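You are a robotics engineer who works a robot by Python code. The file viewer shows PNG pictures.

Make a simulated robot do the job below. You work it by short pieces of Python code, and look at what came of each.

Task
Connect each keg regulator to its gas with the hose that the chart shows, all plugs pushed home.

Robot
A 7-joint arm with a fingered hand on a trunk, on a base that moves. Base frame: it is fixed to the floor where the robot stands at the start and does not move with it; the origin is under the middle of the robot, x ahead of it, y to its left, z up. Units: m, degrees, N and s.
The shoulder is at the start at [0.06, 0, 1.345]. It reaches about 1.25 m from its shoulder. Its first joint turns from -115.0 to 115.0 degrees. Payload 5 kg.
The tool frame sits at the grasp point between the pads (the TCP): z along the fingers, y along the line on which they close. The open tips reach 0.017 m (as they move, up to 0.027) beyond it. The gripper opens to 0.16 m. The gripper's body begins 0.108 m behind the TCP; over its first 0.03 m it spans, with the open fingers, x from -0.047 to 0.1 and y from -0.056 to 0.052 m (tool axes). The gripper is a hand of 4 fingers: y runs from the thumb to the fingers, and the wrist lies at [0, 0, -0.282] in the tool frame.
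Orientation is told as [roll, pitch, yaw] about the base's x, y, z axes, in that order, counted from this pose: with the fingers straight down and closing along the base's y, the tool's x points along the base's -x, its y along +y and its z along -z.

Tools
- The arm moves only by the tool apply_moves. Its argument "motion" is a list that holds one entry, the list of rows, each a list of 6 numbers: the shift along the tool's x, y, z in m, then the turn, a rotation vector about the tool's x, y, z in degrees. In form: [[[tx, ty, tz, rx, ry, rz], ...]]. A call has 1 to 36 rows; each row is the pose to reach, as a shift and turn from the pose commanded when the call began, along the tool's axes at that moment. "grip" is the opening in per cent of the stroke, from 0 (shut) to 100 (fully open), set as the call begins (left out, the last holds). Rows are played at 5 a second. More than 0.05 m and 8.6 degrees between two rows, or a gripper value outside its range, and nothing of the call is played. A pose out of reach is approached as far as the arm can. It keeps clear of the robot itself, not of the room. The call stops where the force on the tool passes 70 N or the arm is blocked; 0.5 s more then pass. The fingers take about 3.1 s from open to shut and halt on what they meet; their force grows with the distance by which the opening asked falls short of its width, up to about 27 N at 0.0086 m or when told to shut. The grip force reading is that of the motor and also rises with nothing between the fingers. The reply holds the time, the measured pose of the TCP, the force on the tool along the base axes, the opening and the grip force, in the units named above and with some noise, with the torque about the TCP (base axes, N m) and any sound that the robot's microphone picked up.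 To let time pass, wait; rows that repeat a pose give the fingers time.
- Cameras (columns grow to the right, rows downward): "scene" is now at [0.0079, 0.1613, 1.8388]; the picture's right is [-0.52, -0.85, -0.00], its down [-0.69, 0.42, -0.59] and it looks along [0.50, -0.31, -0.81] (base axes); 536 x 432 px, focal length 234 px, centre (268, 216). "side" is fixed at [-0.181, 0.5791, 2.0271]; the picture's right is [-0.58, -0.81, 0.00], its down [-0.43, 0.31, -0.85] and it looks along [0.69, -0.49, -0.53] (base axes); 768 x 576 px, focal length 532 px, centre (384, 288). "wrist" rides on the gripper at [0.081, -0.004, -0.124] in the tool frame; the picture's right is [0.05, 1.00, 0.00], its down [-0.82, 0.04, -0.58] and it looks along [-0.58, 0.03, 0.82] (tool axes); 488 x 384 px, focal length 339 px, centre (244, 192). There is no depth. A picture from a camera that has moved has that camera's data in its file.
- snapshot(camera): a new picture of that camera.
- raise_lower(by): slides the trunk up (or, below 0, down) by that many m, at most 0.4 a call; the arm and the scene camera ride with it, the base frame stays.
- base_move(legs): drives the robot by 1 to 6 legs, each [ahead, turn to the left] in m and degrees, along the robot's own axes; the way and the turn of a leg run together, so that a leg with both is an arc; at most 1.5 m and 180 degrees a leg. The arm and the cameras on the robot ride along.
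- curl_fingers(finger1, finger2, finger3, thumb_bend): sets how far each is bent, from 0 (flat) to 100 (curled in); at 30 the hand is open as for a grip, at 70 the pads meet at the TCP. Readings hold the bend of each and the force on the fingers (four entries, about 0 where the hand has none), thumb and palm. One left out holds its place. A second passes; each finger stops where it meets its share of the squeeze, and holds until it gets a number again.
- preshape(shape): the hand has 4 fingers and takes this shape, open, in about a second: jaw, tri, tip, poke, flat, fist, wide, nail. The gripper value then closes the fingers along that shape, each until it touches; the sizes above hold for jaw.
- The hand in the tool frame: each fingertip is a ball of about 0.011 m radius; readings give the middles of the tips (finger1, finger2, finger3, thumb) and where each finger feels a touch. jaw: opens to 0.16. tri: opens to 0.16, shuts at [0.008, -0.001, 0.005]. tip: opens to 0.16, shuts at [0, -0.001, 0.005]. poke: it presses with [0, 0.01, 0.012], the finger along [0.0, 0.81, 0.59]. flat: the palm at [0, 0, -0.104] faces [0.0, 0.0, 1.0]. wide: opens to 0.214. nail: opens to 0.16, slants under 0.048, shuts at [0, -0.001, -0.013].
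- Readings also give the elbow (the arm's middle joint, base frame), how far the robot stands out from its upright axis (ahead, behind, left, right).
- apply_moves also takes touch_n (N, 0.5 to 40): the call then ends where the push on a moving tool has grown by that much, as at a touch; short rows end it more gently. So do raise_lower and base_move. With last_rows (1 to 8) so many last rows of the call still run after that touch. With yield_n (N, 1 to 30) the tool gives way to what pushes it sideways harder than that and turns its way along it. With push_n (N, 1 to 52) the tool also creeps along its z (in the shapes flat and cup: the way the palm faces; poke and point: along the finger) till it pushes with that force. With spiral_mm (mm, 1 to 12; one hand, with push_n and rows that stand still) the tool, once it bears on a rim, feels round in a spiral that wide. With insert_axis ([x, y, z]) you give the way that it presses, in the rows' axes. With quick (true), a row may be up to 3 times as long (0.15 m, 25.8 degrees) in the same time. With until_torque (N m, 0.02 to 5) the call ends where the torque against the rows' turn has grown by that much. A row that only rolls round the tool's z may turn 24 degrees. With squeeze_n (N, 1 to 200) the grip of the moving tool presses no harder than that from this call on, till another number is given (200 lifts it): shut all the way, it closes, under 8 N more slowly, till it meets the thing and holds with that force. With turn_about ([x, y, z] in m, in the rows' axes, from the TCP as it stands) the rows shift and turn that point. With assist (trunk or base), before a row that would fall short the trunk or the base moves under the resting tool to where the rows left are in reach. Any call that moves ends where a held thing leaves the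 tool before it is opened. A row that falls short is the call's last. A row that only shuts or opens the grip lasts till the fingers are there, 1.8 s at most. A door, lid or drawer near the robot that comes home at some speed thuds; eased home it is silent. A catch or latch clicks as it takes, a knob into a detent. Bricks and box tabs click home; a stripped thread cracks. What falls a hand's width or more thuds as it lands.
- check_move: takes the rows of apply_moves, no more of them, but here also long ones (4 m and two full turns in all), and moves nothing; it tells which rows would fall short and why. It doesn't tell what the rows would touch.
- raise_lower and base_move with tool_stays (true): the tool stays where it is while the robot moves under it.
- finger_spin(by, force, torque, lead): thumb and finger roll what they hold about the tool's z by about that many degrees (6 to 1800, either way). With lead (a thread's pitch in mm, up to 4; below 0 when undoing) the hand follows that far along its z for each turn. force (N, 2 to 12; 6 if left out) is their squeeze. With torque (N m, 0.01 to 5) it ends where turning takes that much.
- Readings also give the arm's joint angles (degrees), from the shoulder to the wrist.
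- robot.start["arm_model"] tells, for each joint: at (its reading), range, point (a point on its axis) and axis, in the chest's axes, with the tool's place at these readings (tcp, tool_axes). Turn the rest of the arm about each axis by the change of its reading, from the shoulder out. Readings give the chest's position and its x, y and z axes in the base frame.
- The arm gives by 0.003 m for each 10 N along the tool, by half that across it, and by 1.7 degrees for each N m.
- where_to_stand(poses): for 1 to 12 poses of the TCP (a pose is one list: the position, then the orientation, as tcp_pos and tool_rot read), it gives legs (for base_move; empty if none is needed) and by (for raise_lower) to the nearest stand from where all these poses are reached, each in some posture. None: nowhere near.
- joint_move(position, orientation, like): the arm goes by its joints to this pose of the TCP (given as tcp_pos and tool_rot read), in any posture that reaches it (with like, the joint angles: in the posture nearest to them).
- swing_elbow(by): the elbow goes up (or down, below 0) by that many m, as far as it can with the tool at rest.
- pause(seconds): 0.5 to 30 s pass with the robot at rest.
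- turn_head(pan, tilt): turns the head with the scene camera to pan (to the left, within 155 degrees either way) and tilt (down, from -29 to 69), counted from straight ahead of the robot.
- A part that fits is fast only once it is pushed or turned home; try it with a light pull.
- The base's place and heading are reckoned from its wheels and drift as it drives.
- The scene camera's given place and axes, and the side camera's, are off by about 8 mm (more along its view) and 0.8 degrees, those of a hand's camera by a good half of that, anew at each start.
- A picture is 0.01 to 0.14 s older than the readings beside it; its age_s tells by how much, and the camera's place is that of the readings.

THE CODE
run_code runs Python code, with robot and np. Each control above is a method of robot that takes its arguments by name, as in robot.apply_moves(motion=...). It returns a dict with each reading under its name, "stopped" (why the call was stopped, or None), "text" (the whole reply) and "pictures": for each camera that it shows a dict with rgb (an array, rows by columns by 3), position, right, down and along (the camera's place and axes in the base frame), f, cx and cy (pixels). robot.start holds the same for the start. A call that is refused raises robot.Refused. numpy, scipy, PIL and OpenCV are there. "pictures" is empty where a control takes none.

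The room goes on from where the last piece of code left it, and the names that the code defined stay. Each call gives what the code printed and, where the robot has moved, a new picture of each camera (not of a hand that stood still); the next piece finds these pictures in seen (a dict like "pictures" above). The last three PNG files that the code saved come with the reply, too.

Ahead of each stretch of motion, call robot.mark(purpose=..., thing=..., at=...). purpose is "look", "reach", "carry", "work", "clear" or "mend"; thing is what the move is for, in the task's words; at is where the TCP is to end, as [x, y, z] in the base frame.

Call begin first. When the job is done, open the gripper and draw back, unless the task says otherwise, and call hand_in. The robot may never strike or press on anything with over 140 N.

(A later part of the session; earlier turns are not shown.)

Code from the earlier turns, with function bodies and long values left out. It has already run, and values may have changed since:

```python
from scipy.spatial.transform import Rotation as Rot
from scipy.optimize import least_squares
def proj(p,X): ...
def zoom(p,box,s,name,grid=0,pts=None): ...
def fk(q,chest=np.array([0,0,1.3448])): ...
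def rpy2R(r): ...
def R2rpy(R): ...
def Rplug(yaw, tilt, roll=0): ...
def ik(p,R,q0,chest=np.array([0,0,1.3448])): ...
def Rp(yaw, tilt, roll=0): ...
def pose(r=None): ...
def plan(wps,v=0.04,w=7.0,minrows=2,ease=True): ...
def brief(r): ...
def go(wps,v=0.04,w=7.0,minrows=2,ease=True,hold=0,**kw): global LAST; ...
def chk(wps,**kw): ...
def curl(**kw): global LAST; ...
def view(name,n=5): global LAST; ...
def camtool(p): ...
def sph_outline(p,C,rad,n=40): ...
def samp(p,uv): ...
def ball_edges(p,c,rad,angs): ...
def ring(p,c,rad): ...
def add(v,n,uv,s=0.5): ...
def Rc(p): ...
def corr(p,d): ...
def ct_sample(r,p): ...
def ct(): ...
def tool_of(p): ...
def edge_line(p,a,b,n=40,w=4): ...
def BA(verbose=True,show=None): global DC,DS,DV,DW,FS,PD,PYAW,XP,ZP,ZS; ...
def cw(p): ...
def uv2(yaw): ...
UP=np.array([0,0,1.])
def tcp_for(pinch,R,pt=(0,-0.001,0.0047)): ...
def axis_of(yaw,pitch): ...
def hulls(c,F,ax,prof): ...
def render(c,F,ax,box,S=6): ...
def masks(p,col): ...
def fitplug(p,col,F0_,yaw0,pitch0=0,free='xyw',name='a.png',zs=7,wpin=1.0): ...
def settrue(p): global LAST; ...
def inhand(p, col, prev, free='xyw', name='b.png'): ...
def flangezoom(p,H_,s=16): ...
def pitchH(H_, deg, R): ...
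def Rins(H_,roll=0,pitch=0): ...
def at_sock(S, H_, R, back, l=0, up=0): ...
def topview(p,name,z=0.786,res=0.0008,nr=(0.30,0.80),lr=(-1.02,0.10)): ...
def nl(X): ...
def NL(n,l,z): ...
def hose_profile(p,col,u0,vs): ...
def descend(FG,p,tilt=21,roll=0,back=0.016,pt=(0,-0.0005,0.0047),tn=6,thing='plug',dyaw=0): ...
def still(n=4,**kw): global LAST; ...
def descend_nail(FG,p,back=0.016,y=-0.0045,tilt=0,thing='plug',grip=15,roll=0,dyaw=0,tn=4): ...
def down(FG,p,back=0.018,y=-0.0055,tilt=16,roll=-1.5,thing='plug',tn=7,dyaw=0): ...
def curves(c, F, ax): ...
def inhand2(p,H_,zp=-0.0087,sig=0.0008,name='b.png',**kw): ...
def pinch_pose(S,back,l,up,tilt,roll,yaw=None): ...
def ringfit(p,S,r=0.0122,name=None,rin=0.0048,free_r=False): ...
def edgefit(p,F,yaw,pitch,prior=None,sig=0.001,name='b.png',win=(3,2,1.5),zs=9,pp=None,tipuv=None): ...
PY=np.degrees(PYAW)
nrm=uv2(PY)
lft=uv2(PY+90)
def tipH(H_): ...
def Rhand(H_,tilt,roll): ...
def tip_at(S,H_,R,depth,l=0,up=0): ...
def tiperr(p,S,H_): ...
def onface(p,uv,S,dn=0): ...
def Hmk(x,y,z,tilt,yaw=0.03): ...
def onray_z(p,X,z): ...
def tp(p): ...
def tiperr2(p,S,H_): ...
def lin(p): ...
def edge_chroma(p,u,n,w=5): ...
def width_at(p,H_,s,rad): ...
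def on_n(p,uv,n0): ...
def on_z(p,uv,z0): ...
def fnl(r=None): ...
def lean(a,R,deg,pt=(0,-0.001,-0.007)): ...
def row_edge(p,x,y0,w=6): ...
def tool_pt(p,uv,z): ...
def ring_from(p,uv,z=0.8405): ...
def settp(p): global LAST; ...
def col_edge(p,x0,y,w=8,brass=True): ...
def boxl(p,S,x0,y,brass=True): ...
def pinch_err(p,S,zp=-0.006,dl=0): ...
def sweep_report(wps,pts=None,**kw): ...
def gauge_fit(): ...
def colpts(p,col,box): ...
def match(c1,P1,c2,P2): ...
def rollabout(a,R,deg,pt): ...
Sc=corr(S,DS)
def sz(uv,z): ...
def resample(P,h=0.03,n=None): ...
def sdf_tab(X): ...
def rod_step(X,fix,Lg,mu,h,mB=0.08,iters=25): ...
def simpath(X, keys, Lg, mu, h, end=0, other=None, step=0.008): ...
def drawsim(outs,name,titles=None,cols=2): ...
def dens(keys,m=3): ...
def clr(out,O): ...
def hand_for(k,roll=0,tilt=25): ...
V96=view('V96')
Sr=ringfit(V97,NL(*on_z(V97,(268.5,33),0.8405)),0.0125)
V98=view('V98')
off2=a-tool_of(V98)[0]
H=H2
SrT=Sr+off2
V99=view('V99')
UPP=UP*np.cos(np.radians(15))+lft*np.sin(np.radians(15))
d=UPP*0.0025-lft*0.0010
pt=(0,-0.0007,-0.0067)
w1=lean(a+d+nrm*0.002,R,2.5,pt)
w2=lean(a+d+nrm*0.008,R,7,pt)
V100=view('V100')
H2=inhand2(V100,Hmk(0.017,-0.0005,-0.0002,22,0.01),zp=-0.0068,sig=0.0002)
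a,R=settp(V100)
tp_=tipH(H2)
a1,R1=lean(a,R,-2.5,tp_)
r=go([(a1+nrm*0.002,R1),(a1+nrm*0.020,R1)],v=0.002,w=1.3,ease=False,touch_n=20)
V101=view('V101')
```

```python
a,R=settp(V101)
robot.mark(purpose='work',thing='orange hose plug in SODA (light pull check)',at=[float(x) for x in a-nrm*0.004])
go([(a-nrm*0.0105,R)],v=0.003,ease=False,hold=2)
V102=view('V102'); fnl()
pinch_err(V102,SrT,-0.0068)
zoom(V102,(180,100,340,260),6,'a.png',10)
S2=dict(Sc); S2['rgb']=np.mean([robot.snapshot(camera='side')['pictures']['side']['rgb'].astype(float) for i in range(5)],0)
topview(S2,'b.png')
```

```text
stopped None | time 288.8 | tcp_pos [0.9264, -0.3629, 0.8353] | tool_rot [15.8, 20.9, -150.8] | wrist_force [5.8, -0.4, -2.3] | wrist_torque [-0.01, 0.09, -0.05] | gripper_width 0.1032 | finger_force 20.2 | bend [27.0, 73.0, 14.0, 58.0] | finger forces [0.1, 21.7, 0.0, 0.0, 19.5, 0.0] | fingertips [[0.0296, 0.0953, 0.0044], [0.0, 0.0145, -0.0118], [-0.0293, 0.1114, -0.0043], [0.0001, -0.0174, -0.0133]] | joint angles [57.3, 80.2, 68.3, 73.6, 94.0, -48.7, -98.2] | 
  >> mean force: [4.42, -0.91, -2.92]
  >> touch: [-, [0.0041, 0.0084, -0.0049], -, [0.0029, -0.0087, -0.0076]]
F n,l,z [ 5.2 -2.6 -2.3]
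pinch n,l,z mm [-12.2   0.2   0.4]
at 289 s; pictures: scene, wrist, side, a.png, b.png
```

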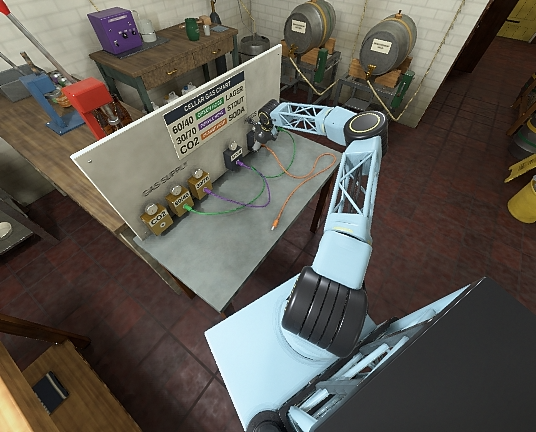

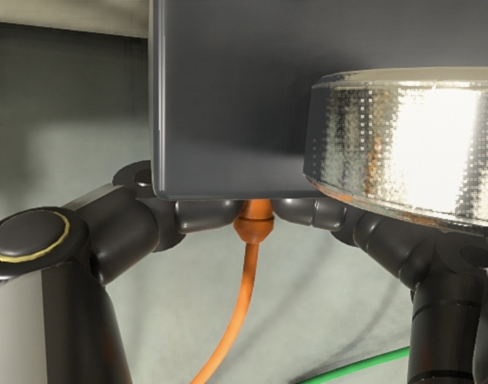

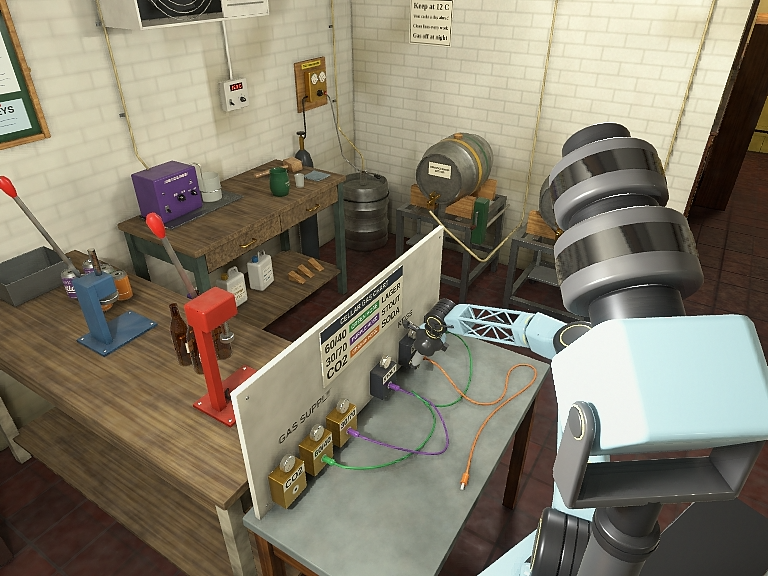

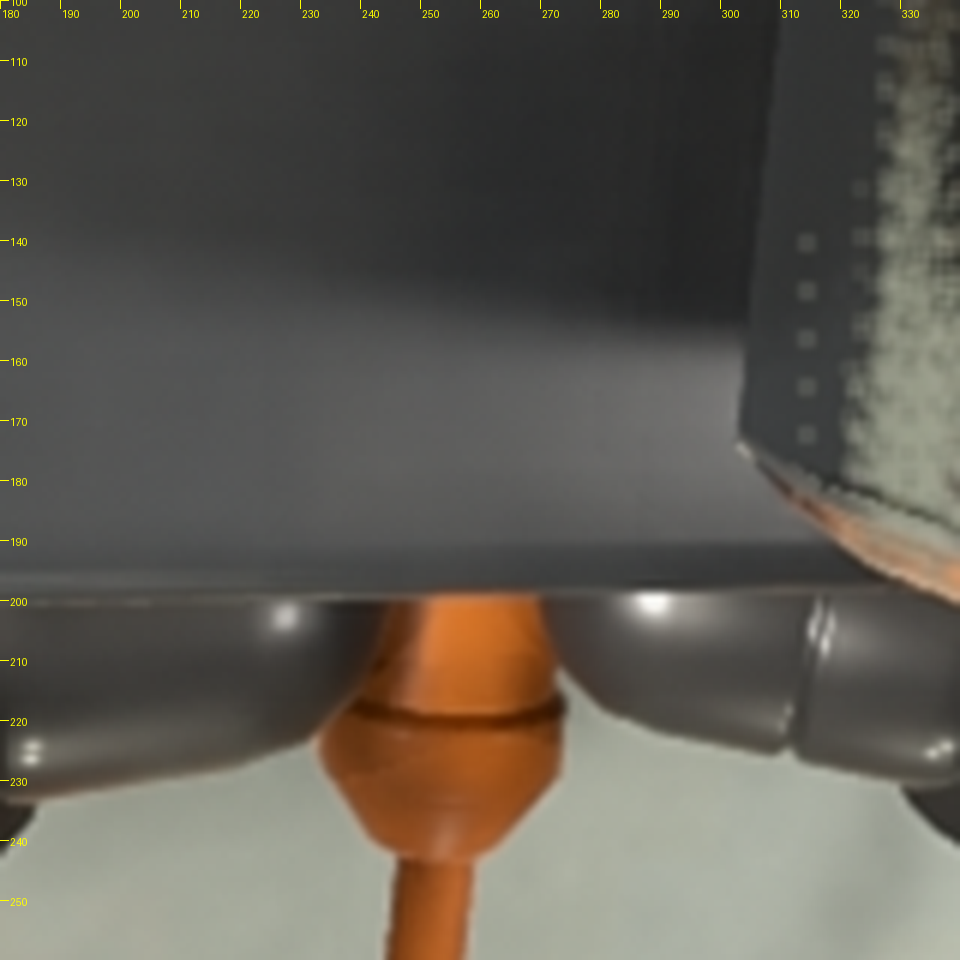

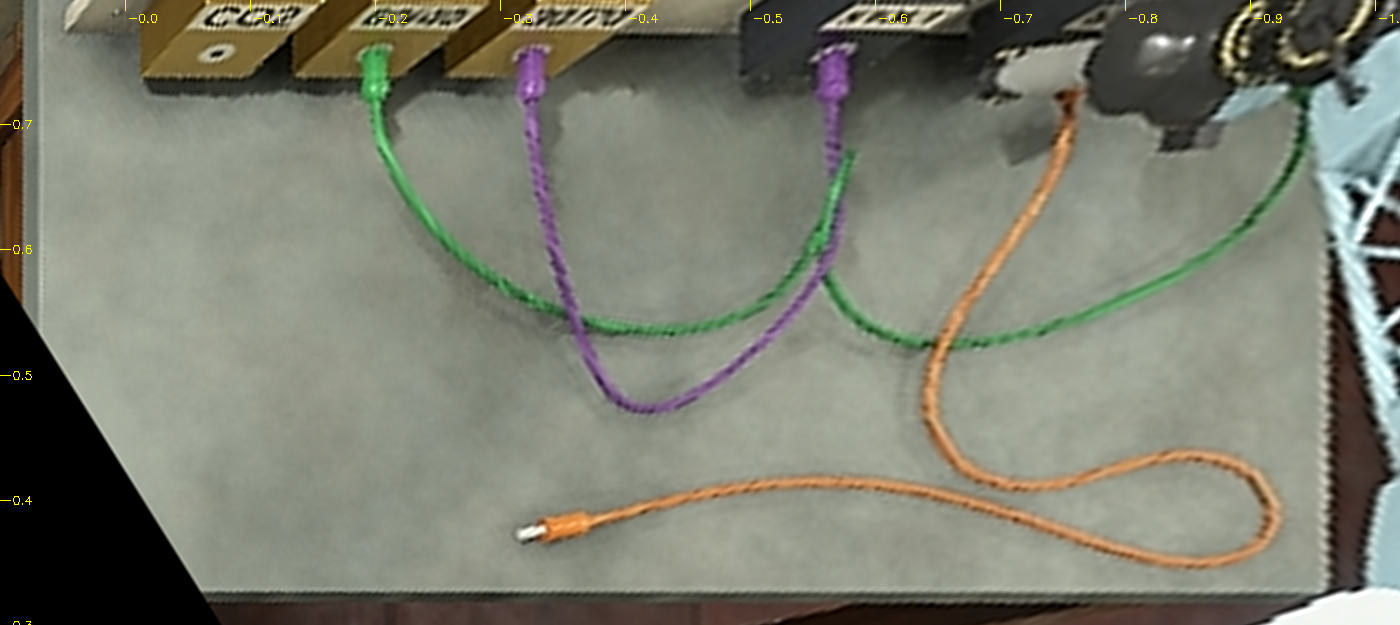

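```python
def ppts(p,box,thr=25):
    a=np.asarray(p['rgb'],float); m=(np.minimum(a[...,2],a[...,0]*1.3)-a[...,1])
    m=np.clip(m-thr,0,None); M=np.zeros_like(m); M[box[1]:box[3],box[0]:box[2]]=m[box[1]:box[3],box[0]:box[2]]
    return M
Mw=ppts(V96,(100,0,400,290)); Ms=ppts(S2,(360,395,455,462),12)
c=cw(V96); pts=[]
for y in range(5,150,15):
    w=Mw[y]; pts.append((np.sum(w*np.arange(488))/w.sum()+0.5,y+0.5))
for x in range(185,350,20):
    w=Mw[230:290,x]; pts.append((x+0.5,230+np.sum(w*np.arange(60))/w.sum()+0.5))
from scipy.ndimage import map_coordinates, gaussian_filter
Msg=gaussian_filter(Ms,0.6); PUR=[]
for uv in pts:
    zs=np.arange(0.78,0.85,0.001); X=np.array([NL(*on_z(V96,uv,z)) for z in zs]); u=proj(S2,X)
    v=map_coordinates(Msg,[u[:,1]-0.5,u[:,0]-0.5],order=1); k=np.argmax(v); PUR.append(nl(X[k])); print(np.round(uv),nl(X[k]).round(3),v[k].round(1),(v>v[k]/2).sum())
PUR=np.array(PUR)
zoom(S2,(440,455,490,505),16,'a.png',5)
print(sz((462.5,486),0.7895))
```

```text
code166:10: RuntimeWarning: invalid value encountered in scalar divide
  w=Mw[230:290,x]; pts.append((x+0.5,230+np.sum(w*np.arange(60))/w.sum()+0.5))
[199.   6.] [ 0.592 -0.308  0.83 ] 26.0 8
[191.  20.] [ 0.583 -0.313  0.827] 25.3 8
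[183.  36.] [ 0.574 -0.318  0.823] 20.6 8
[176.  50.] [ 0.565 -0.323  0.82 ] 19.3 8
[169.  66.] [ 0.555 -0.329  0.816] 19.0 8
[163.  80.] [ 0.546 -0.335  0.811] 21.1 8
[156.  96.] [ 0.536 -0.342  0.807] 20.5 9
[151. 110.] [ 0.527 -0.349  0.805] 25.7 9
[146. 126.] [ 0.517 -0.356  0.8  ] 27.7 9
[141. 140.] [ 0.507 -0.364  0.798] 28.1 10
[186. 249.] [ 0.491 -0.458  0.805] 21.7 48
[206. 257.] [ 0.508 -0.459  0.842] 20.5 70
[226. 263.] [ 0.516 -0.478  0.826] 25.6 66
[246.  nan] [nan nan nan] 0.0 0
[266. 270.] [ 0.54  -0.508  0.814] 24.5 70
[286. 270.] [ 0.554 -0.507  0.833] 18.6 70
[306. 268.] [ 0.569 -0.511  0.839] 17.9 42
[326. 263.] [ 0.584 -0.516  0.84 ] 8.6 25
[346. 254.] [ 0.601 -0.516  0.844] 6.1 16
[ 0.3744 -0.3232  0.7895]
at 289 s; pictures: a.png
```

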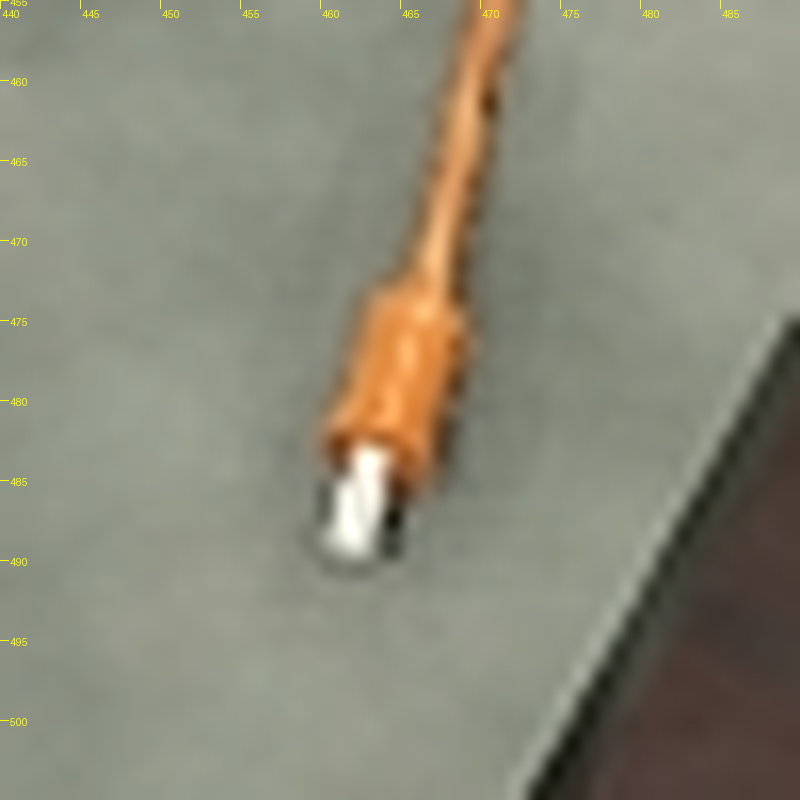

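```python
a,R=settp(V102)
w1=(a-R[:,2]*0.024-nrm*0.008,R)
R2=Rp(PY+8,24,-12)
w2=(NL(0.655,-0.675,0.885),R2)
robot.mark(purpose='clear',thing='orange hose plug in SODA',at=[float(x) for x in w2[0]])
rows=[[0,0,0,0,0,0]]*2+plan([w1,w2],v=0.012,w=4)
LAST=robot.apply_moves(motion=[rows],grip=16); brief(LAST)
V103=view('V103')
zoom(V103,(150,0,370,160),5,'a.png',10)
```

```text
stopped None | time 292.7 | tcp_pos [0.8615, -0.371, 0.8862] | tool_rot [13.0, 23.3, -144.4] | wrist_force [-0.4, -0.5, -0.4] | wrist_torque [0.03, -0.02, 0.02] | gripper_width 0.026 | finger_force 0.0 | bend [2.0, 69.0, 2.0, 54.0] | finger forces [0.0, 0.1, 0.1, 0.0, 0.0, 0.1] | fingertips [[0.03, 0.125, -0.0152], [0.0001, 0.0237, -0.0122], [-0.0301, 0.1237, -0.0154], [0.0, -0.0254, -0.014]] | joint angles [67.2, 77.9, 73.8, 82.9, 100.4, -49.5, -108.8] |
at 293 s; pictures: scene, wrist, side, a.png
```

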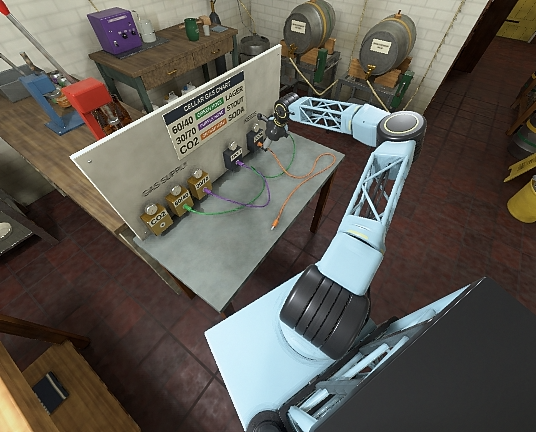

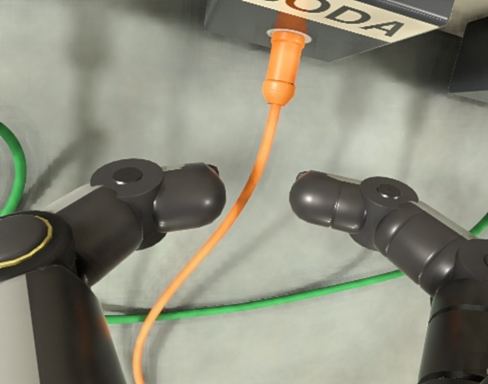

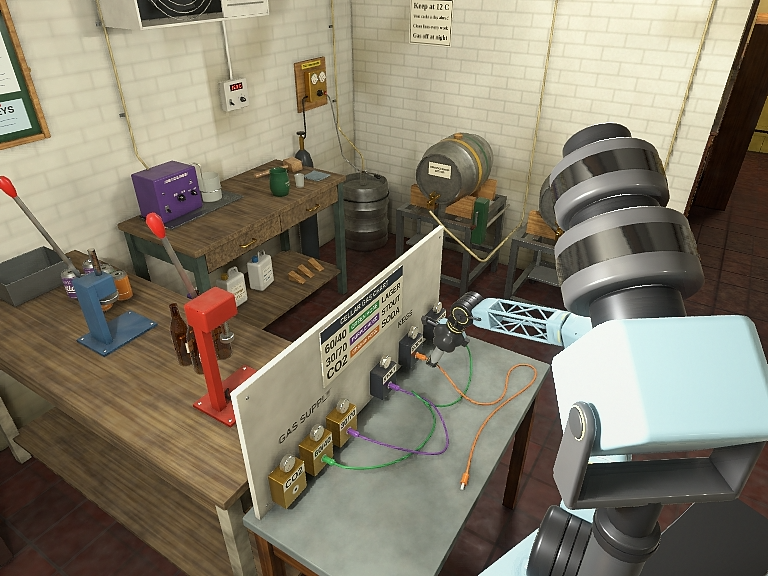

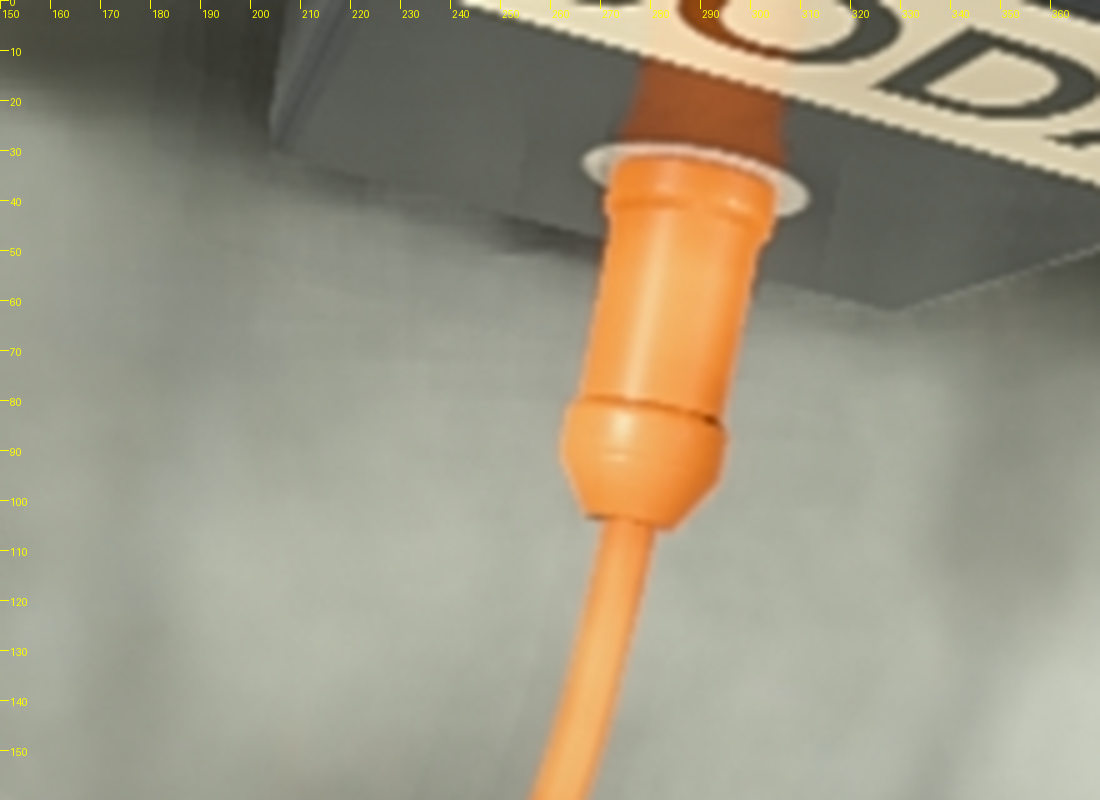

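```python
FB=(NL(0.375,-0.329,0.7895),123.5,0.5)
Rg=Rp(FB[1],25.5,-4.2); G=FB[0]-uv2(FB[1])*0.0192; G[2]=0.7935; T=tcp_for(G,Rg,(0,-0.003,-0.0135))
Th=T+UP*0.036+uv2(FB[1])*0.014
settp(V103)
wps=[(NL(0.59,-0.60,0.915),Rp(PY+32,25,-8)),(NL(0.48,-0.46,0.905),Rp(PY+72,25,-5)),(Th+UP*0.03+nrm*0.012-lft*0.015,Rp(FB[1]-3,25.5,-4.2)),(Th,Rg)]
print(chk(wps)); sweep_report(wps,v=0.03,w=7)
```

```text
would fall short: row 15, 16, 17 (row 15: the arm would meet the robot's body; short by 0.018 m and 3.0 degrees; another posture of the arm reaches the last pose; with assist the robot looks for a place from which the rows are in reach)
fingertips at the last pose, as now bent (base frame): [[0.566, -0.072, 0.854], [0.497, -0.149, 0.83], [0.597, -0.116, 0.828], [0.457, -0.176, 0.829]]
None
[ 687 -779  940] [ 645 -690  906] [ 634 -794  917] [ 636 -642  897] [ 676 -626 1048] [ 602 -569  929] [ 628 -617  900]
[ 684 -760  947] [ 634 -675  914] [ 633 -780  923] [ 621 -628  906] [ 660 -610 1057] [ 580 -559  939] [ 611 -604  909]
[ 680 -734  955] [ 620 -654  923] [ 631 -759  930] [ 601 -609  917] [ 638 -590 1068] [ 553 -546  951] [ 588 -587  920]
[ 674 -705  958] [ 605 -633  928] [ 629 -735  934] [ 581 -590  923] [ 616 -570 1074] [ 526 -534  958] [ 566 -569  927]
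[ 667 -674  958] [ 590 -610  929] [ 625 -709  933] [ 561 -571  924] [ 595 -548 1076] [ 500 -522  960] [ 544 -552  928]
[ 659 -641  956] [ 574 -586  928] [ 621 -681  931] [ 541 -551  924] [ 573 -525 1075] [ 475 -509  961] [ 521 -534  928]
[ 648 -607  954] [ 558 -562  927] [ 615 -650  929] [ 521 -530  923] [ 551 -501 1074] [ 451 -496  960] [ 500 -515  927]
[ 637 -571  951] [ 542 -536  925] [ 609 -618  926] [ 501 -509  921] [ 528 -478 1073] [ 428 -484  960] [ 478 -497  926]
[ 624 -534  948] [ 525 -511  922] [ 601 -584  923] [ 482 -488  919] [ 506 -455 1071] [ 406 -472  958] [ 458 -479  924]
[ 610 -497  944] [ 509 -485  920] [ 593 -549  919] [ 463 -468  917] [ 485 -433 1068] [ 386 -461  957] [ 438 -462  922]
[ 594 -462  940] [ 493 -461  916] [ 583 -516  915] [ 445 -448  914] [ 464 -412 1065] [ 368 -449  954] [ 420 -444  919]
[ 577 -428  934] [ 475 -435  910] [ 570 -482  908] [ 427 -426  907] [ 443 -389 1059] [ 351 -434  948] [ 401 -425  913]
[ 559 -394  924] [ 458 -409  900] [ 556 -448  899] [ 409 -405  898] [ 422 -366 1050] [ 334 -418  939] [ 383 -405  904]
[ 540 -361  912] [ 441 -384  888] [ 542 -415  886] [ 392 -384  886] [ 402 -344 1038] [ 318 -404  927] [ 367 -387  892]
[ 523 -330  897] [ 426 -362  874] [ 529 -384  872] [ 377 -365  872] [ 384 -326 1024] [ 305 -392  913] [ 352 -370  878]
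[ 507 -304  881] [ 413 -343  858] [ 518 -357  855] [ 365 -351  856] [ 369 -311 1008] [ 295 -383  897] [ 340 -358  862]
[ 498 -290  863] [ 406 -333  840] [ 510 -343  837] [ 357 -342  838] [ 360 -302  990] [ 289 -376  879] [ 333 -350  843]
[ 494 -285  853] [ 402 -328  830] [ 507 -337  827] [ 354 -338  828] [ 357 -298  980] [ 287 -374  869] [ 330 -347  834]
at 293 s; pictures: scene, wrist, side
```

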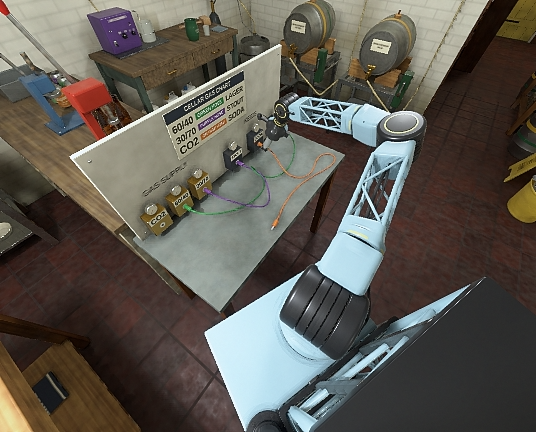

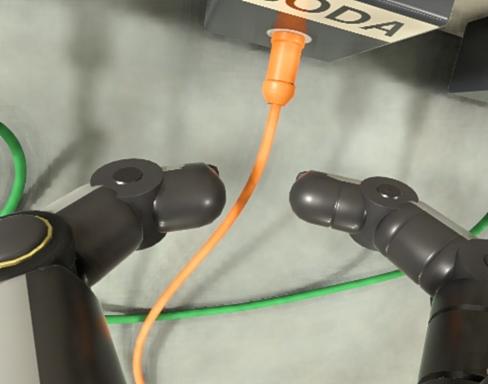

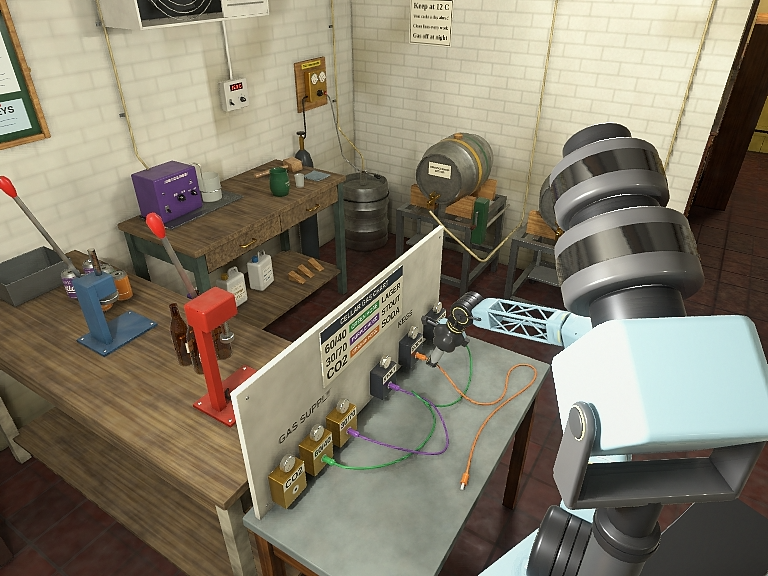

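```python
def chk2(wps,v=0.04,w=7):
    r=robot.check_move(motion=[plan(wps,v,w)]); return r['text'].split('\n')[0]
print(R2rpy(Rg),T)
print(robot.where_to_stand(poses=[[float(x) for x in np.r_[p,R2rpy(Rg)]] for p in (Th,T)])['text'])
for tilt in (25.5,22,18):
    Rq=Rp(FB[1],tilt,-4.2)
    w_=[wps[0],wps[1],(Th+UP*0.03+nrm*0.012-lft*0.015,Rq),(Th,Rq),(T,Rq)]
    print(tilt,chk2(w_))
for nm,w_ in [('left',[wps[0],(NL(0.52,-0.40,0.91),Rp(PY+72,25,-5)),(NL(0.43,-0.26,0.87),Rg),(Th,Rg),(T,Rg)]),
              ('high',[(NL(0.59,-0.60,0.95),Rp(PY+32,25,-8)),(NL(0.48,-0.46,0.98),Rp(PY+72,25,-5)),(Th+UP*0.1,Rg),(Th,Rg),(T,Rg)]),
              ('late',[(NL(0.59,-0.58,0.915),Rp(PY+20,25,-8)),(NL(0.48,-0.40,0.905),Rp(PY+50,25,-5)),(Th+UP*0.03+nrm*0.02,Rp(FB[1]-20,25,-4)),(Th,Rg),(T,Rg)])]:
    print(nm,chk2(w_))
print(LAST['text'])
```

```text
[  4.6514  25.4266 -54.4993] [ 0.4836 -0.1677  0.7816]
legs: []
by: 0.0
25.5 would fall short: row 15, 16, 17, 18 (row 15: the arm would meet the robot's body; short by 0.035 m and 7.0 degrees; another posture of the arm reaches the last pose; with assist the robot looks for a place from which the rows are in reach)
22 would fall short: row 15, 16, 17, 18 (row 15: the arm would meet the robot's body; short by 0.028 m and 5.0 degrees; another posture of the arm reaches the last pose; with assist the robot looks for a place from which the rows are in reach)
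18 would fall short: row 15, 16, 17, 18 (row 15: the arm would meet the robot's body; short by 0.016 m and 3.0 degrees; another posture of the arm reaches the last pose; with assist the robot looks for a place from which the rows are in reach)
left would fall short: row 18, 19, 20 (row 18: the arm would meet the robot's body; short by 0.043 m and 0.0 degrees; another posture of the arm reaches the last pose; with assist the robot looks for a place from which the rows are in reach)
high would fall short: row 17, 18, 19, 20 (row 17: the arm would meet the robot's body; short by 0.04 m and 0.0 degrees; another posture of the arm reaches the last pose; with assist the robot looks for a place from which the rows are in reach)
late would fall short: row 17, 18, 19 (row 17: the arm would meet the robot's body; short by 0.011 m and 5.0 degrees; another posture of the arm reaches the last pose; with assist the robot looks for a place from which the rows are in reach)
time: 292.7
tcp_pos: [0.8615, -0.371, 0.8862]
tool_rot: [13.0, 23.3, -144.4]
wrist_force: [-0.4, -0.5, -0.4]
wrist_torque: [0.03, -0.02, 0.02]
gripper_width: 0.026
finger_force: 0.0
shape: nail
bend: [2.0, 69.0, 2.0, 54.0]
finger forces: [0.0, 0.1, 0.1, 0.0, 0.0, 0.1]
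fingertips: [[0.03, 0.125, -0.0152], [0.0001, 0.0237, -0.0122], [-0.0301, 0.1237, -0.0154], [0.0, -0.0254, -0.014]]
joint angles: [67.2, 77.9, 73.8, 82.9, 100.4, -49.5, -108.8]
elbow: [0.2893, -0.4351, 1.2415]
joints allow a turn about the tool's z of: [310.0, -60.0]
trunk travel left (down, up): [-0.502, 0.488]
robot x, y, heading: [0.0039, 0.0009, -0.2]
stands out: [0.956, 0.31, 0.35, 0.522]
chest position: [-0.0008, -0.0016, 1.147]
chest axes: [[1.0, 0.0, 0.0], [0.0, 1.0, 0.0003], [0.0, -0.0003, 1.0]]
head pan, tilt: [-31.6, 53.7]
at 293 s; pictures: scene, wrist, side
```

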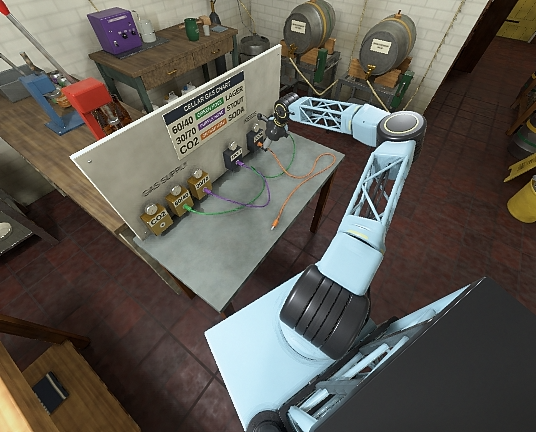

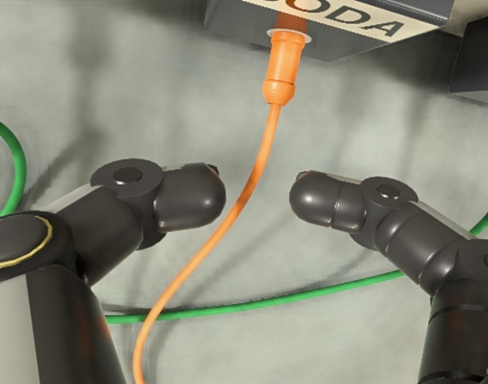

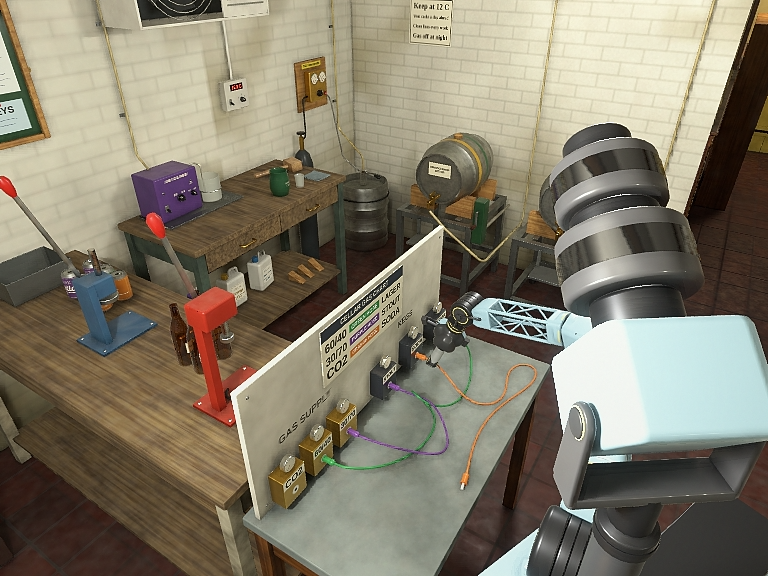

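```python
am=robot.start['arm_model']; print(am)
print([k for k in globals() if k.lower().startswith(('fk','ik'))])
```

```text
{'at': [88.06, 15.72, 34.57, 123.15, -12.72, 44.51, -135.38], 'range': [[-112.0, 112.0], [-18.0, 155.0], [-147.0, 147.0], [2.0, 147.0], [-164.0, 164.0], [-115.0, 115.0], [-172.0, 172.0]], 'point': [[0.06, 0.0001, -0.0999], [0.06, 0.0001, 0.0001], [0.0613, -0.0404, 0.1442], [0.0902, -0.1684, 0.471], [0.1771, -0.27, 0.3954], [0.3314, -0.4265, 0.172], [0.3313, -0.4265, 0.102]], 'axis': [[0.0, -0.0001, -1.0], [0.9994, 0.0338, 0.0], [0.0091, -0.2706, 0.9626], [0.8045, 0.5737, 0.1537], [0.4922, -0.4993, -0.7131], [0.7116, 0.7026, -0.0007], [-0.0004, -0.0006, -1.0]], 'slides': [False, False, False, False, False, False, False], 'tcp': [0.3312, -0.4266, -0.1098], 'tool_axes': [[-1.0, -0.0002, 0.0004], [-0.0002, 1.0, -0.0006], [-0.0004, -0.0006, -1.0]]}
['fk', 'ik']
at 293 s; pictures: none, as the robot has not moved
```

```python
def family(p,R,q0,chest,j=2,vals=range(40,130,10),lim=False):
    q=np.array(q0,float)
    for v in vals:
        def f(q_):
            a,b,_=fk(q_,chest); return np.r_[(a-p)*100,Rot.from_matrix(b@R.T).as_rotvec()*30,(q_[j]-v)*0.1]
        s=least_squares(f,q); q=s.x; pts=fk(q,chest)[2]
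        print(np.round(q,1),'elbow',np.round(pts[3],3),'err',round(np.linalg.norm(s.fun),3))
qA=[80.1, 89.5, 74.8, 128.5, 105.9, -68.1, -170.7]
for dz in (0,0.1,0.2):
    print(dz); family(T,Rg,qA,np.array([0,0,1.147+dz]))
```

```text
0
[  63.5   54.8   40.   119.   152.6  -40.8 -220.5] elbow [ 0.276 -0.369  1.408] err 0.0
[  70.9   61.2   50.   119.   139.2  -46.2 -209. ] elbow [ 0.238 -0.415  1.364] err 0.0
[  77.7   69.9   60.   119.   126.8  -54.6 -198.8] elbow [ 0.198 -0.457  1.298] err 0.0
[  83.2   81.5   70.   119.   115.7  -66.4 -190.6] elbow [ 0.159 -0.488  1.206] err 0.0
[  87.    95.7   80.   119.   106.   -81.1 -184.8] elbow [ 0.128 -0.493  1.09 ] err 0.0
[  88.4  110.9   90.   119.1   97.5  -97.1 -181.5] elbow [ 0.116 -0.465  0.969] err 0.0
[  87.   124.8  100.   119.1   90.1 -112.  -180.5] elbow [ 0.124 -0.412  0.869] err 0.0
[  83.2  135.6  110.   119.1   83.5 -124.  -181.3] elbow [ 0.143 -0.353  0.801] err 0.0
[  77.7  143.4  120.   119.1   77.6 -133.  -183.2] elbow [ 0.164 -0.3    0.76 ] err 0.0
0.1
[  64.4   68.1   40.   114.9  136.7  -38.6 -210.8] elbow [ 0.29  -0.417  1.403] err 0.0
[  72.2   75.5   50.   114.9  122.6  -47.2 -200.3] elbow [ 0.241 -0.457  1.346] err 0.0
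[  79.3   85.5   60.   114.9  110.7  -59.  -193. ] elbow [ 0.189 -0.484  1.265] err 0.0
[  85.3   98.3   70.   114.9  100.3  -73.5 -188.6] elbow [ 0.141 -0.487  1.161] err 0.0
[  89.4  113.1   80.   114.9   90.7  -90.  -187. ] elbow [ 0.107 -0.456  1.044] err 0.0
[  90.9  128.    90.   114.9   81.5 -105.9 -188. ] elbow [ 0.097 -0.394  0.94 ] err 0.0
[  89.4  140.3  100.   114.9   72.7 -118.9 -191.2] elbow [ 0.106 -0.324  0.868] err 0.0
[  85.3  149.2  110.   114.9   64.8 -128.1 -195.5] elbow [ 0.122 -0.264  0.826] err 0.0
[  79.4  155.2  120.   114.9   57.9 -134.3 -200. ] elbow [ 0.139 -0.218  0.803] err 0.0
0.2
[  65.7   81.    40.   108.3  123.2  -39.3 -204.6] elbow [ 0.291 -0.442  1.393] err 0.0
[  73.9   89.2   50.   108.3  109.5  -50.4 -196.8] elbow [ 0.231 -0.471  1.327] err 0.0
[  81.4  100.    60.   108.3   98.1  -64.2 -192.8] elbow [ 0.17  -0.477  1.24 ] err 0.0
[  87.9  113.3   70.   108.3   87.4  -80.  -192. ] elbow [ 0.117 -0.451  1.136] err 0.0
[  92.5  128.1   80.   108.3   76.7  -96.3 -194.3] elbow [ 0.085 -0.389  1.033] err 0.0
[  94.2  142.    90.   108.3   65.7 -110.5 -199.2] elbow [ 0.08  -0.31   0.954] err 0.0
[  92.5  152.6  100.   108.3   55.6 -120.4 -205.4] elbow [ 0.092 -0.238  0.907] err 0.0
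[  87.9  159.6  110.   108.3   47.4 -126.5 -211.2] elbow [ 0.107 -0.186  0.884] err 0.0
[  81.4  164.   120.   108.3   41.1 -130.1 -215.9] elbow [ 0.121 -0.151  0.873] err 0.0
at 293 s; pictures: none, as the robot has not moved
```

```python
for nm,ch in [('down .1',[0,0,1.047]),('down .2',[0,0,0.947]),('back .12',[-0.12,0,1.147]),('fwd .08',[0.08,0,1.147]),('right .12',[0,-0.12,1.147])]:
    print(nm); family(T,Rg,qA,np.array(ch),vals=range(50,120,10))
```

```text
down .1
[  70.4   47.    50.   120.7  156.5  -49.5 -220. ] elbow [ 0.22  -0.351  1.367] err 0.0
[  77.    54.3   60.   120.7  145.2  -54.1 -209.4] elbow [ 0.191 -0.399  1.321] err 0.0
[  82.4   64.3   70.   120.7  133.7  -61.8 -198.8] elbow [ 0.161 -0.447  1.25 ] err 0.0
[  86.    77.3   80.   120.7  122.9  -73.1 -189.2] elbow [ 0.136 -0.484  1.15 ] err 0.0
[  87.3   92.3   90.   120.7  113.6  -87.3 -181.5] elbow [ 0.126 -0.496  1.028] err 0.0
[  86.   107.1  100.   120.7  106.2 -102.3 -176.1] elbow [ 0.136 -0.475  0.908] err 0.0
[  82.4  119.7  110.   120.7  100.4 -115.9 -172.7] elbow [ 0.159 -0.432  0.813] err 0.0
down .2
[  70.7   34.1   50.   119.7  170.5  -57.1 -229.6] elbow [ 0.191 -0.275  1.345] err 0.0
[  77.4   39.8   60.   119.7  162.2  -58.9 -221. ] elbow [ 0.17  -0.32   1.317] err 0.0
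[  82.9   48.    70.   119.7  152.3  -62.7 -210.7] elbow [ 0.147 -0.373  1.27 ] err 0.0
[  86.7   59.3   80.   119.7  141.3  -69.5 -199.3] elbow [ 0.128 -0.43   1.196] err 0.0
[  88.    73.4   90.   119.7  130.6  -80.1 -188. ] elbow [ 0.12  -0.476  1.09 ] err 0.0
[  86.7   88.6  100.   119.7  121.7  -93.4 -178.3] elbow [ 0.132 -0.495  0.967] err 0.0
[  82.9  102.6  110.   119.7  115.2 -107.  -170.9] elbow [ 0.161 -0.482  0.853] err 0.0
back .12
[  61.    65.5   50.   102.9  144.3  -53.4 -210.9] elbow [ 0.195 -0.391  1.329] err 0.0
[  66.6   73.    60.   102.9  132.3  -60.  -202.1] elbow [ 0.167 -0.429  1.272] err 0.0
[  71.    82.4   70.   102.9  121.1  -68.9 -194.7] elbow [ 0.14  -0.456  1.199] err 0.0
[  73.9   93.2   80.   102.9  110.7  -79.8 -189.3] elbow [ 0.119 -0.467  1.111] err 0.0
[  74.9  104.8   90.   102.9  101.4  -91.7 -185.8] elbow [ 0.107 -0.455  1.02 ] err 0.0
[  73.9  115.7  100.   102.9   93.  -103.5 -184.3] elbow [ 0.106 -0.423  0.937] err 0.0
[  71.   125.1  110.   102.9   85.3 -113.9 -184.5] elbow [ 0.114 -0.381  0.872] err 0.0
fwd .08
[  78.3   59.2   50.   128.4  133.9  -42.8 -207.4] elbow [ 0.262 -0.427  1.379] err 0.0
[  85.8   68.8   60.   128.4  121.9  -52.7 -197. ] elbow [ 0.212 -0.469  1.307] err 0.0
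[  92.1   82.    70.   128.4  111.5  -66.7 -189. ] elbow [ 0.162 -0.497  1.202] err 0.0
[  96.6   98.8   80.   128.4  102.5  -84.5 -183.4] elbow [ 0.126 -0.494  1.063] err 0.0
[  98.3  117.    90.   128.4   94.9 -103.7 -180.4] elbow [ 0.119 -0.446  0.921] err 0.0
[  96.6  132.6  100.   128.4   88.3 -120.5 -179.9] elbow [ 0.139 -0.375  0.815] err 0.0
[  92.1  143.8  110.   128.4   82.6 -132.9 -181.1] elbow [ 0.169 -0.308  0.753] err 0.0
right .12
[  60.9   59.6   50.   126.1  137.6  -37.  -195.7] elbow [ 0.305 -0.493  1.375] err 0.0
[  68.2   69.    60.   126.1  123.4  -46.4 -183.7] elbow [ 0.271 -0.546  1.306] err 0.0
[  74.3   81.8   70.   126.1  111.7  -59.8 -175. ] elbow [ 0.233 -0.587  1.204] err 0.0
[  78.6   97.9   80.   126.1  101.9  -76.8 -169.5] elbow [ 0.199 -0.595  1.071] err 0.0
[  80.2  115.2   90.   126.1   93.7  -95.3 -167. ] elbow [ 0.179 -0.558  0.935] err 0.0
[  78.6  130.4  100.   126.1   86.7 -111.6 -166.9] elbow [ 0.177 -0.489  0.829] err 0.0
[  74.4  141.5  110.   126.1   80.7 -123.9 -168.5] elbow [ 0.186 -0.419  0.765] err 0.0
at 293 s; pictures: none, as the robot has not moved
```

```python
def solve(p,R,v,chest,q0=qA,j=2):
    def f(q_):
        a,b,_=fk(q_,chest); return np.r_[(a-p)*100,Rot.from_matrix(b@R.T).as_rotvec()*30,(q_[j]-v)*0.1]
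    q=least_squares(f,np.array(q0,float)).x; return q,fk(q,chest)[2][3]
for dz in (0,-0.08):
  for tilt in (25.5,20,15,10,5):
    print(dz,tilt,[ (v,int(round(solve(T,Rp(123.5,tilt,-3),v,np.array([0,0,1.147+dz]))[0][6])),round(solve(T,Rp(123.5,tilt,-3),v,np.array([0,0,1.147+dz]))[1][2],2)) for v in (70,78,86,94)])
for tilt,yaw in [(25.5,116),(25.5,112),(25.5,108),(20,116),(15,123.5),(12,123.5),(15,119),(10,123.5),(8,123.5)]:
    Rq=Rp(yaw,tilt,-3)
    w_=[wps[0],wps[1],(Th+UP*0.03+nrm*0.012-lft*0.015,Rq),(Th,Rq),(T-UP*0.008,Rq)]
    print(tilt,yaw,chk2(w_)[:130])
```

```text
0 25.5 [(70, -190, np.float64(1.21)), (78, -185, np.float64(1.12)), (86, -182, np.float64(1.02)), (94, -180, np.float64(0.93))]
0 20 [(70, -185, np.float64(1.22)), (78, -181, np.float64(1.13)), (86, -179, np.float64(1.02)), (94, -178, np.float64(0.93))]
0 15 [(70, -180, np.float64(1.24)), (78, -177, np.float64(1.14)), (86, -176, np.float64(1.03)), (94, -176, np.float64(0.92))]
0 10 [(70, -174, np.float64(1.24)), (78, -173, np.float64(1.14)), (86, -173, np.float64(1.02)), (94, -175, np.float64(0.92))]
0 5 [(70, -168, np.float64(1.25)), (78, -168, np.float64(1.14)), (86, -170, np.float64(1.02)), (94, -173, np.float64(0.91))]
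-0.08 25.5 [(70, -196, np.float64(1.24)), (78, -189, np.float64(1.16)), (86, -183, np.float64(1.07)), (94, -178, np.float64(0.97))]
-0.08 20 [(70, -192, np.float64(1.26)), (78, -185, np.float64(1.18)), (86, -180, np.float64(1.08)), (94, -176, np.float64(0.98))]
-0.08 15 [(70, -187, np.float64(1.28)), (78, -181, np.float64(1.2)), (86, -176, np.float64(1.1)), (94, -173, np.float64(0.99))]
-0.08 10 [(70, -182, np.float64(1.3)), (78, -176, np.float64(1.22)), (86, -173, np.float64(1.11)), (94, -171, np.float64(0.99))]
-0.08 5 [(70, -175, np.float64(1.32)), (78, -171, np.float64(1.23)), (86, -169, np.float64(1.12)), (94, -168, np.float64(0.99))]
25.5 116 would fall short: row 17, 18 (row 17: the arm would meet the robot's body; short by 0.017 m and 0.0 degrees; another posture of th
25.5 112 every row is in reach
25.5 108 every row is in reach
20 116 every row is in reach
15 123.5 would fall short: row 16, 17, 18 (row 16: the arm would meet the robot's body; short by 0.038 m and 1.0 degrees; another posture o
12 123.5 would fall short: row 17, 18 (row 17: joint 7 at its end (1 is at the shoulder); short by 0.012 m and 0.0 degrees; another posture
15 119 every row is in reach
10 123.5 would fall short: row 18 (row 18: joint 7 at its end (1 is at the shoulder); short by 0.006 m and 0.0 degrees; another posture of 
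8 123.5 every row is in reach
at 293 s; pictures: scene, wrist, side
```

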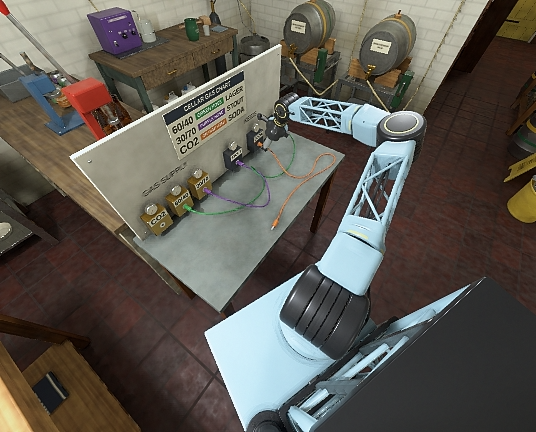

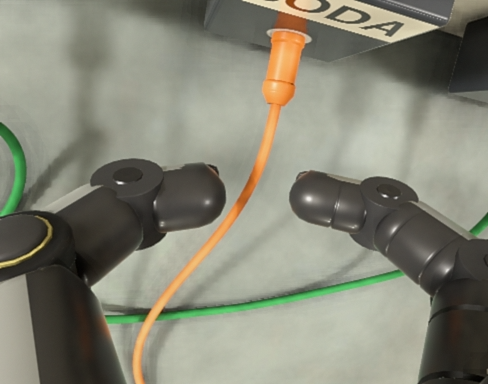

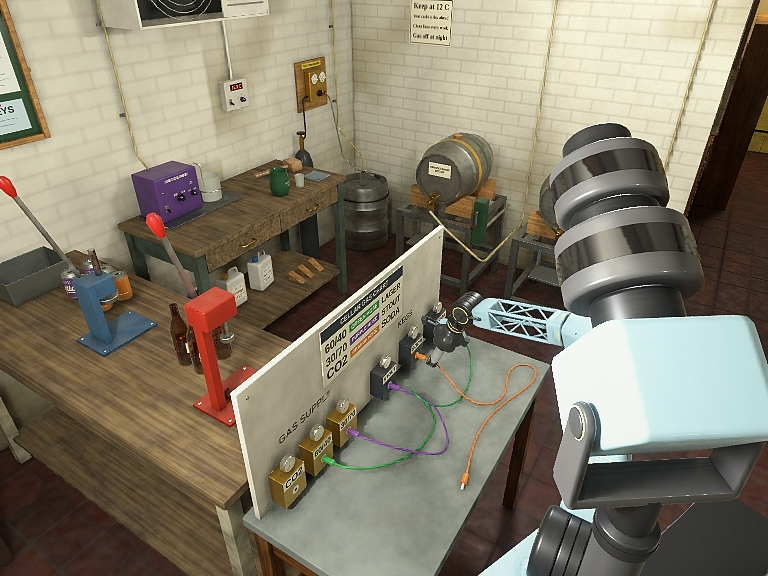

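```python
Rd=Rp(122,5,-3.5); G=FB[0]-uv2(FB[1])*0.018; G[2]=0.7935; Td=tcp_for(G,Rd,(0,-0.002,-0.0135))
Th=Td+UP*0.036+uv2(FB[1])*0.012
settp(V103)
wps=[(NL(0.59,-0.60,0.915),Rp(PY+32,21,-8)),(NL(0.48,-0.46,0.905),Rp(PY+72,12,-5)),(Th+UP*0.03+nrm*0.012-lft*0.015,Rp(119,6,-3.5)),(Th,Rd)]
FN=(NL(0.405,-0.19,0.7895),115.)
Rn=Rp(FN[1],25.5,-4.2); Gn=FN[0]-uv2(FN[1])*0.0192; Gn[2]=0.7935; Tn=tcp_for(Gn,Rn,(0,-0.003,-0.0135))
t1=chk2(wps+[(Td-UP*0.008,Rd),(Tn,Rp(115,5,-3.5)),(Tn-UP*0.006,Rn)]); print(t1)
if t1.startswith('every'):
    robot.mark(purpose='reach',thing='orange hose plug',at=[float(x) for x in Td])
    go(wps,v=0.03,w=7)
    V104=view('V104')
    FG=fitplug(V104,'o',FB[0],FB[1],0.5); FG=fitplug(V104,'o',FG[0],FG[1],0.5); print(nl(FG[0]),FG)
    zoom(V104,(0,0,488,384),2,'b.png',50)
```

```text
every row is in reach
stopped None | time 296.7 | tcp_pos [0.4778, -0.1618, 0.8166] | tool_rot [3.7, 5.2, -57.7] | wrist_force [-0.6, 0.3, 0.3] | wrist_torque [0.0, 0.03, -0.01] | gripper_width 0.026 | finger_force 0.1 | bend [2.0, 69.0, 2.0, 54.0] | finger forces [0.0, 0.0, 0.0, 0.1, 0.1, 0.0] | fingertips [[0.03, 0.125, -0.0152], [0.0001, 0.0237, -0.0122], [-0.0301, 0.1237, -0.0154], [0.0, -0.0254, -0.014]] | joint angles [84.5, 77.9, 75.7, 133.2, 93.7, -66.5, -166.4] | 
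[ 0.3758 -0.3319  0.7895] (array([ 0.4748, -0.1611,  0.7895]), np.float64(122.40859386098222), np.float64(0.5))
at 297 s; pictures: scene, wrist, side, a.png, b.png
```

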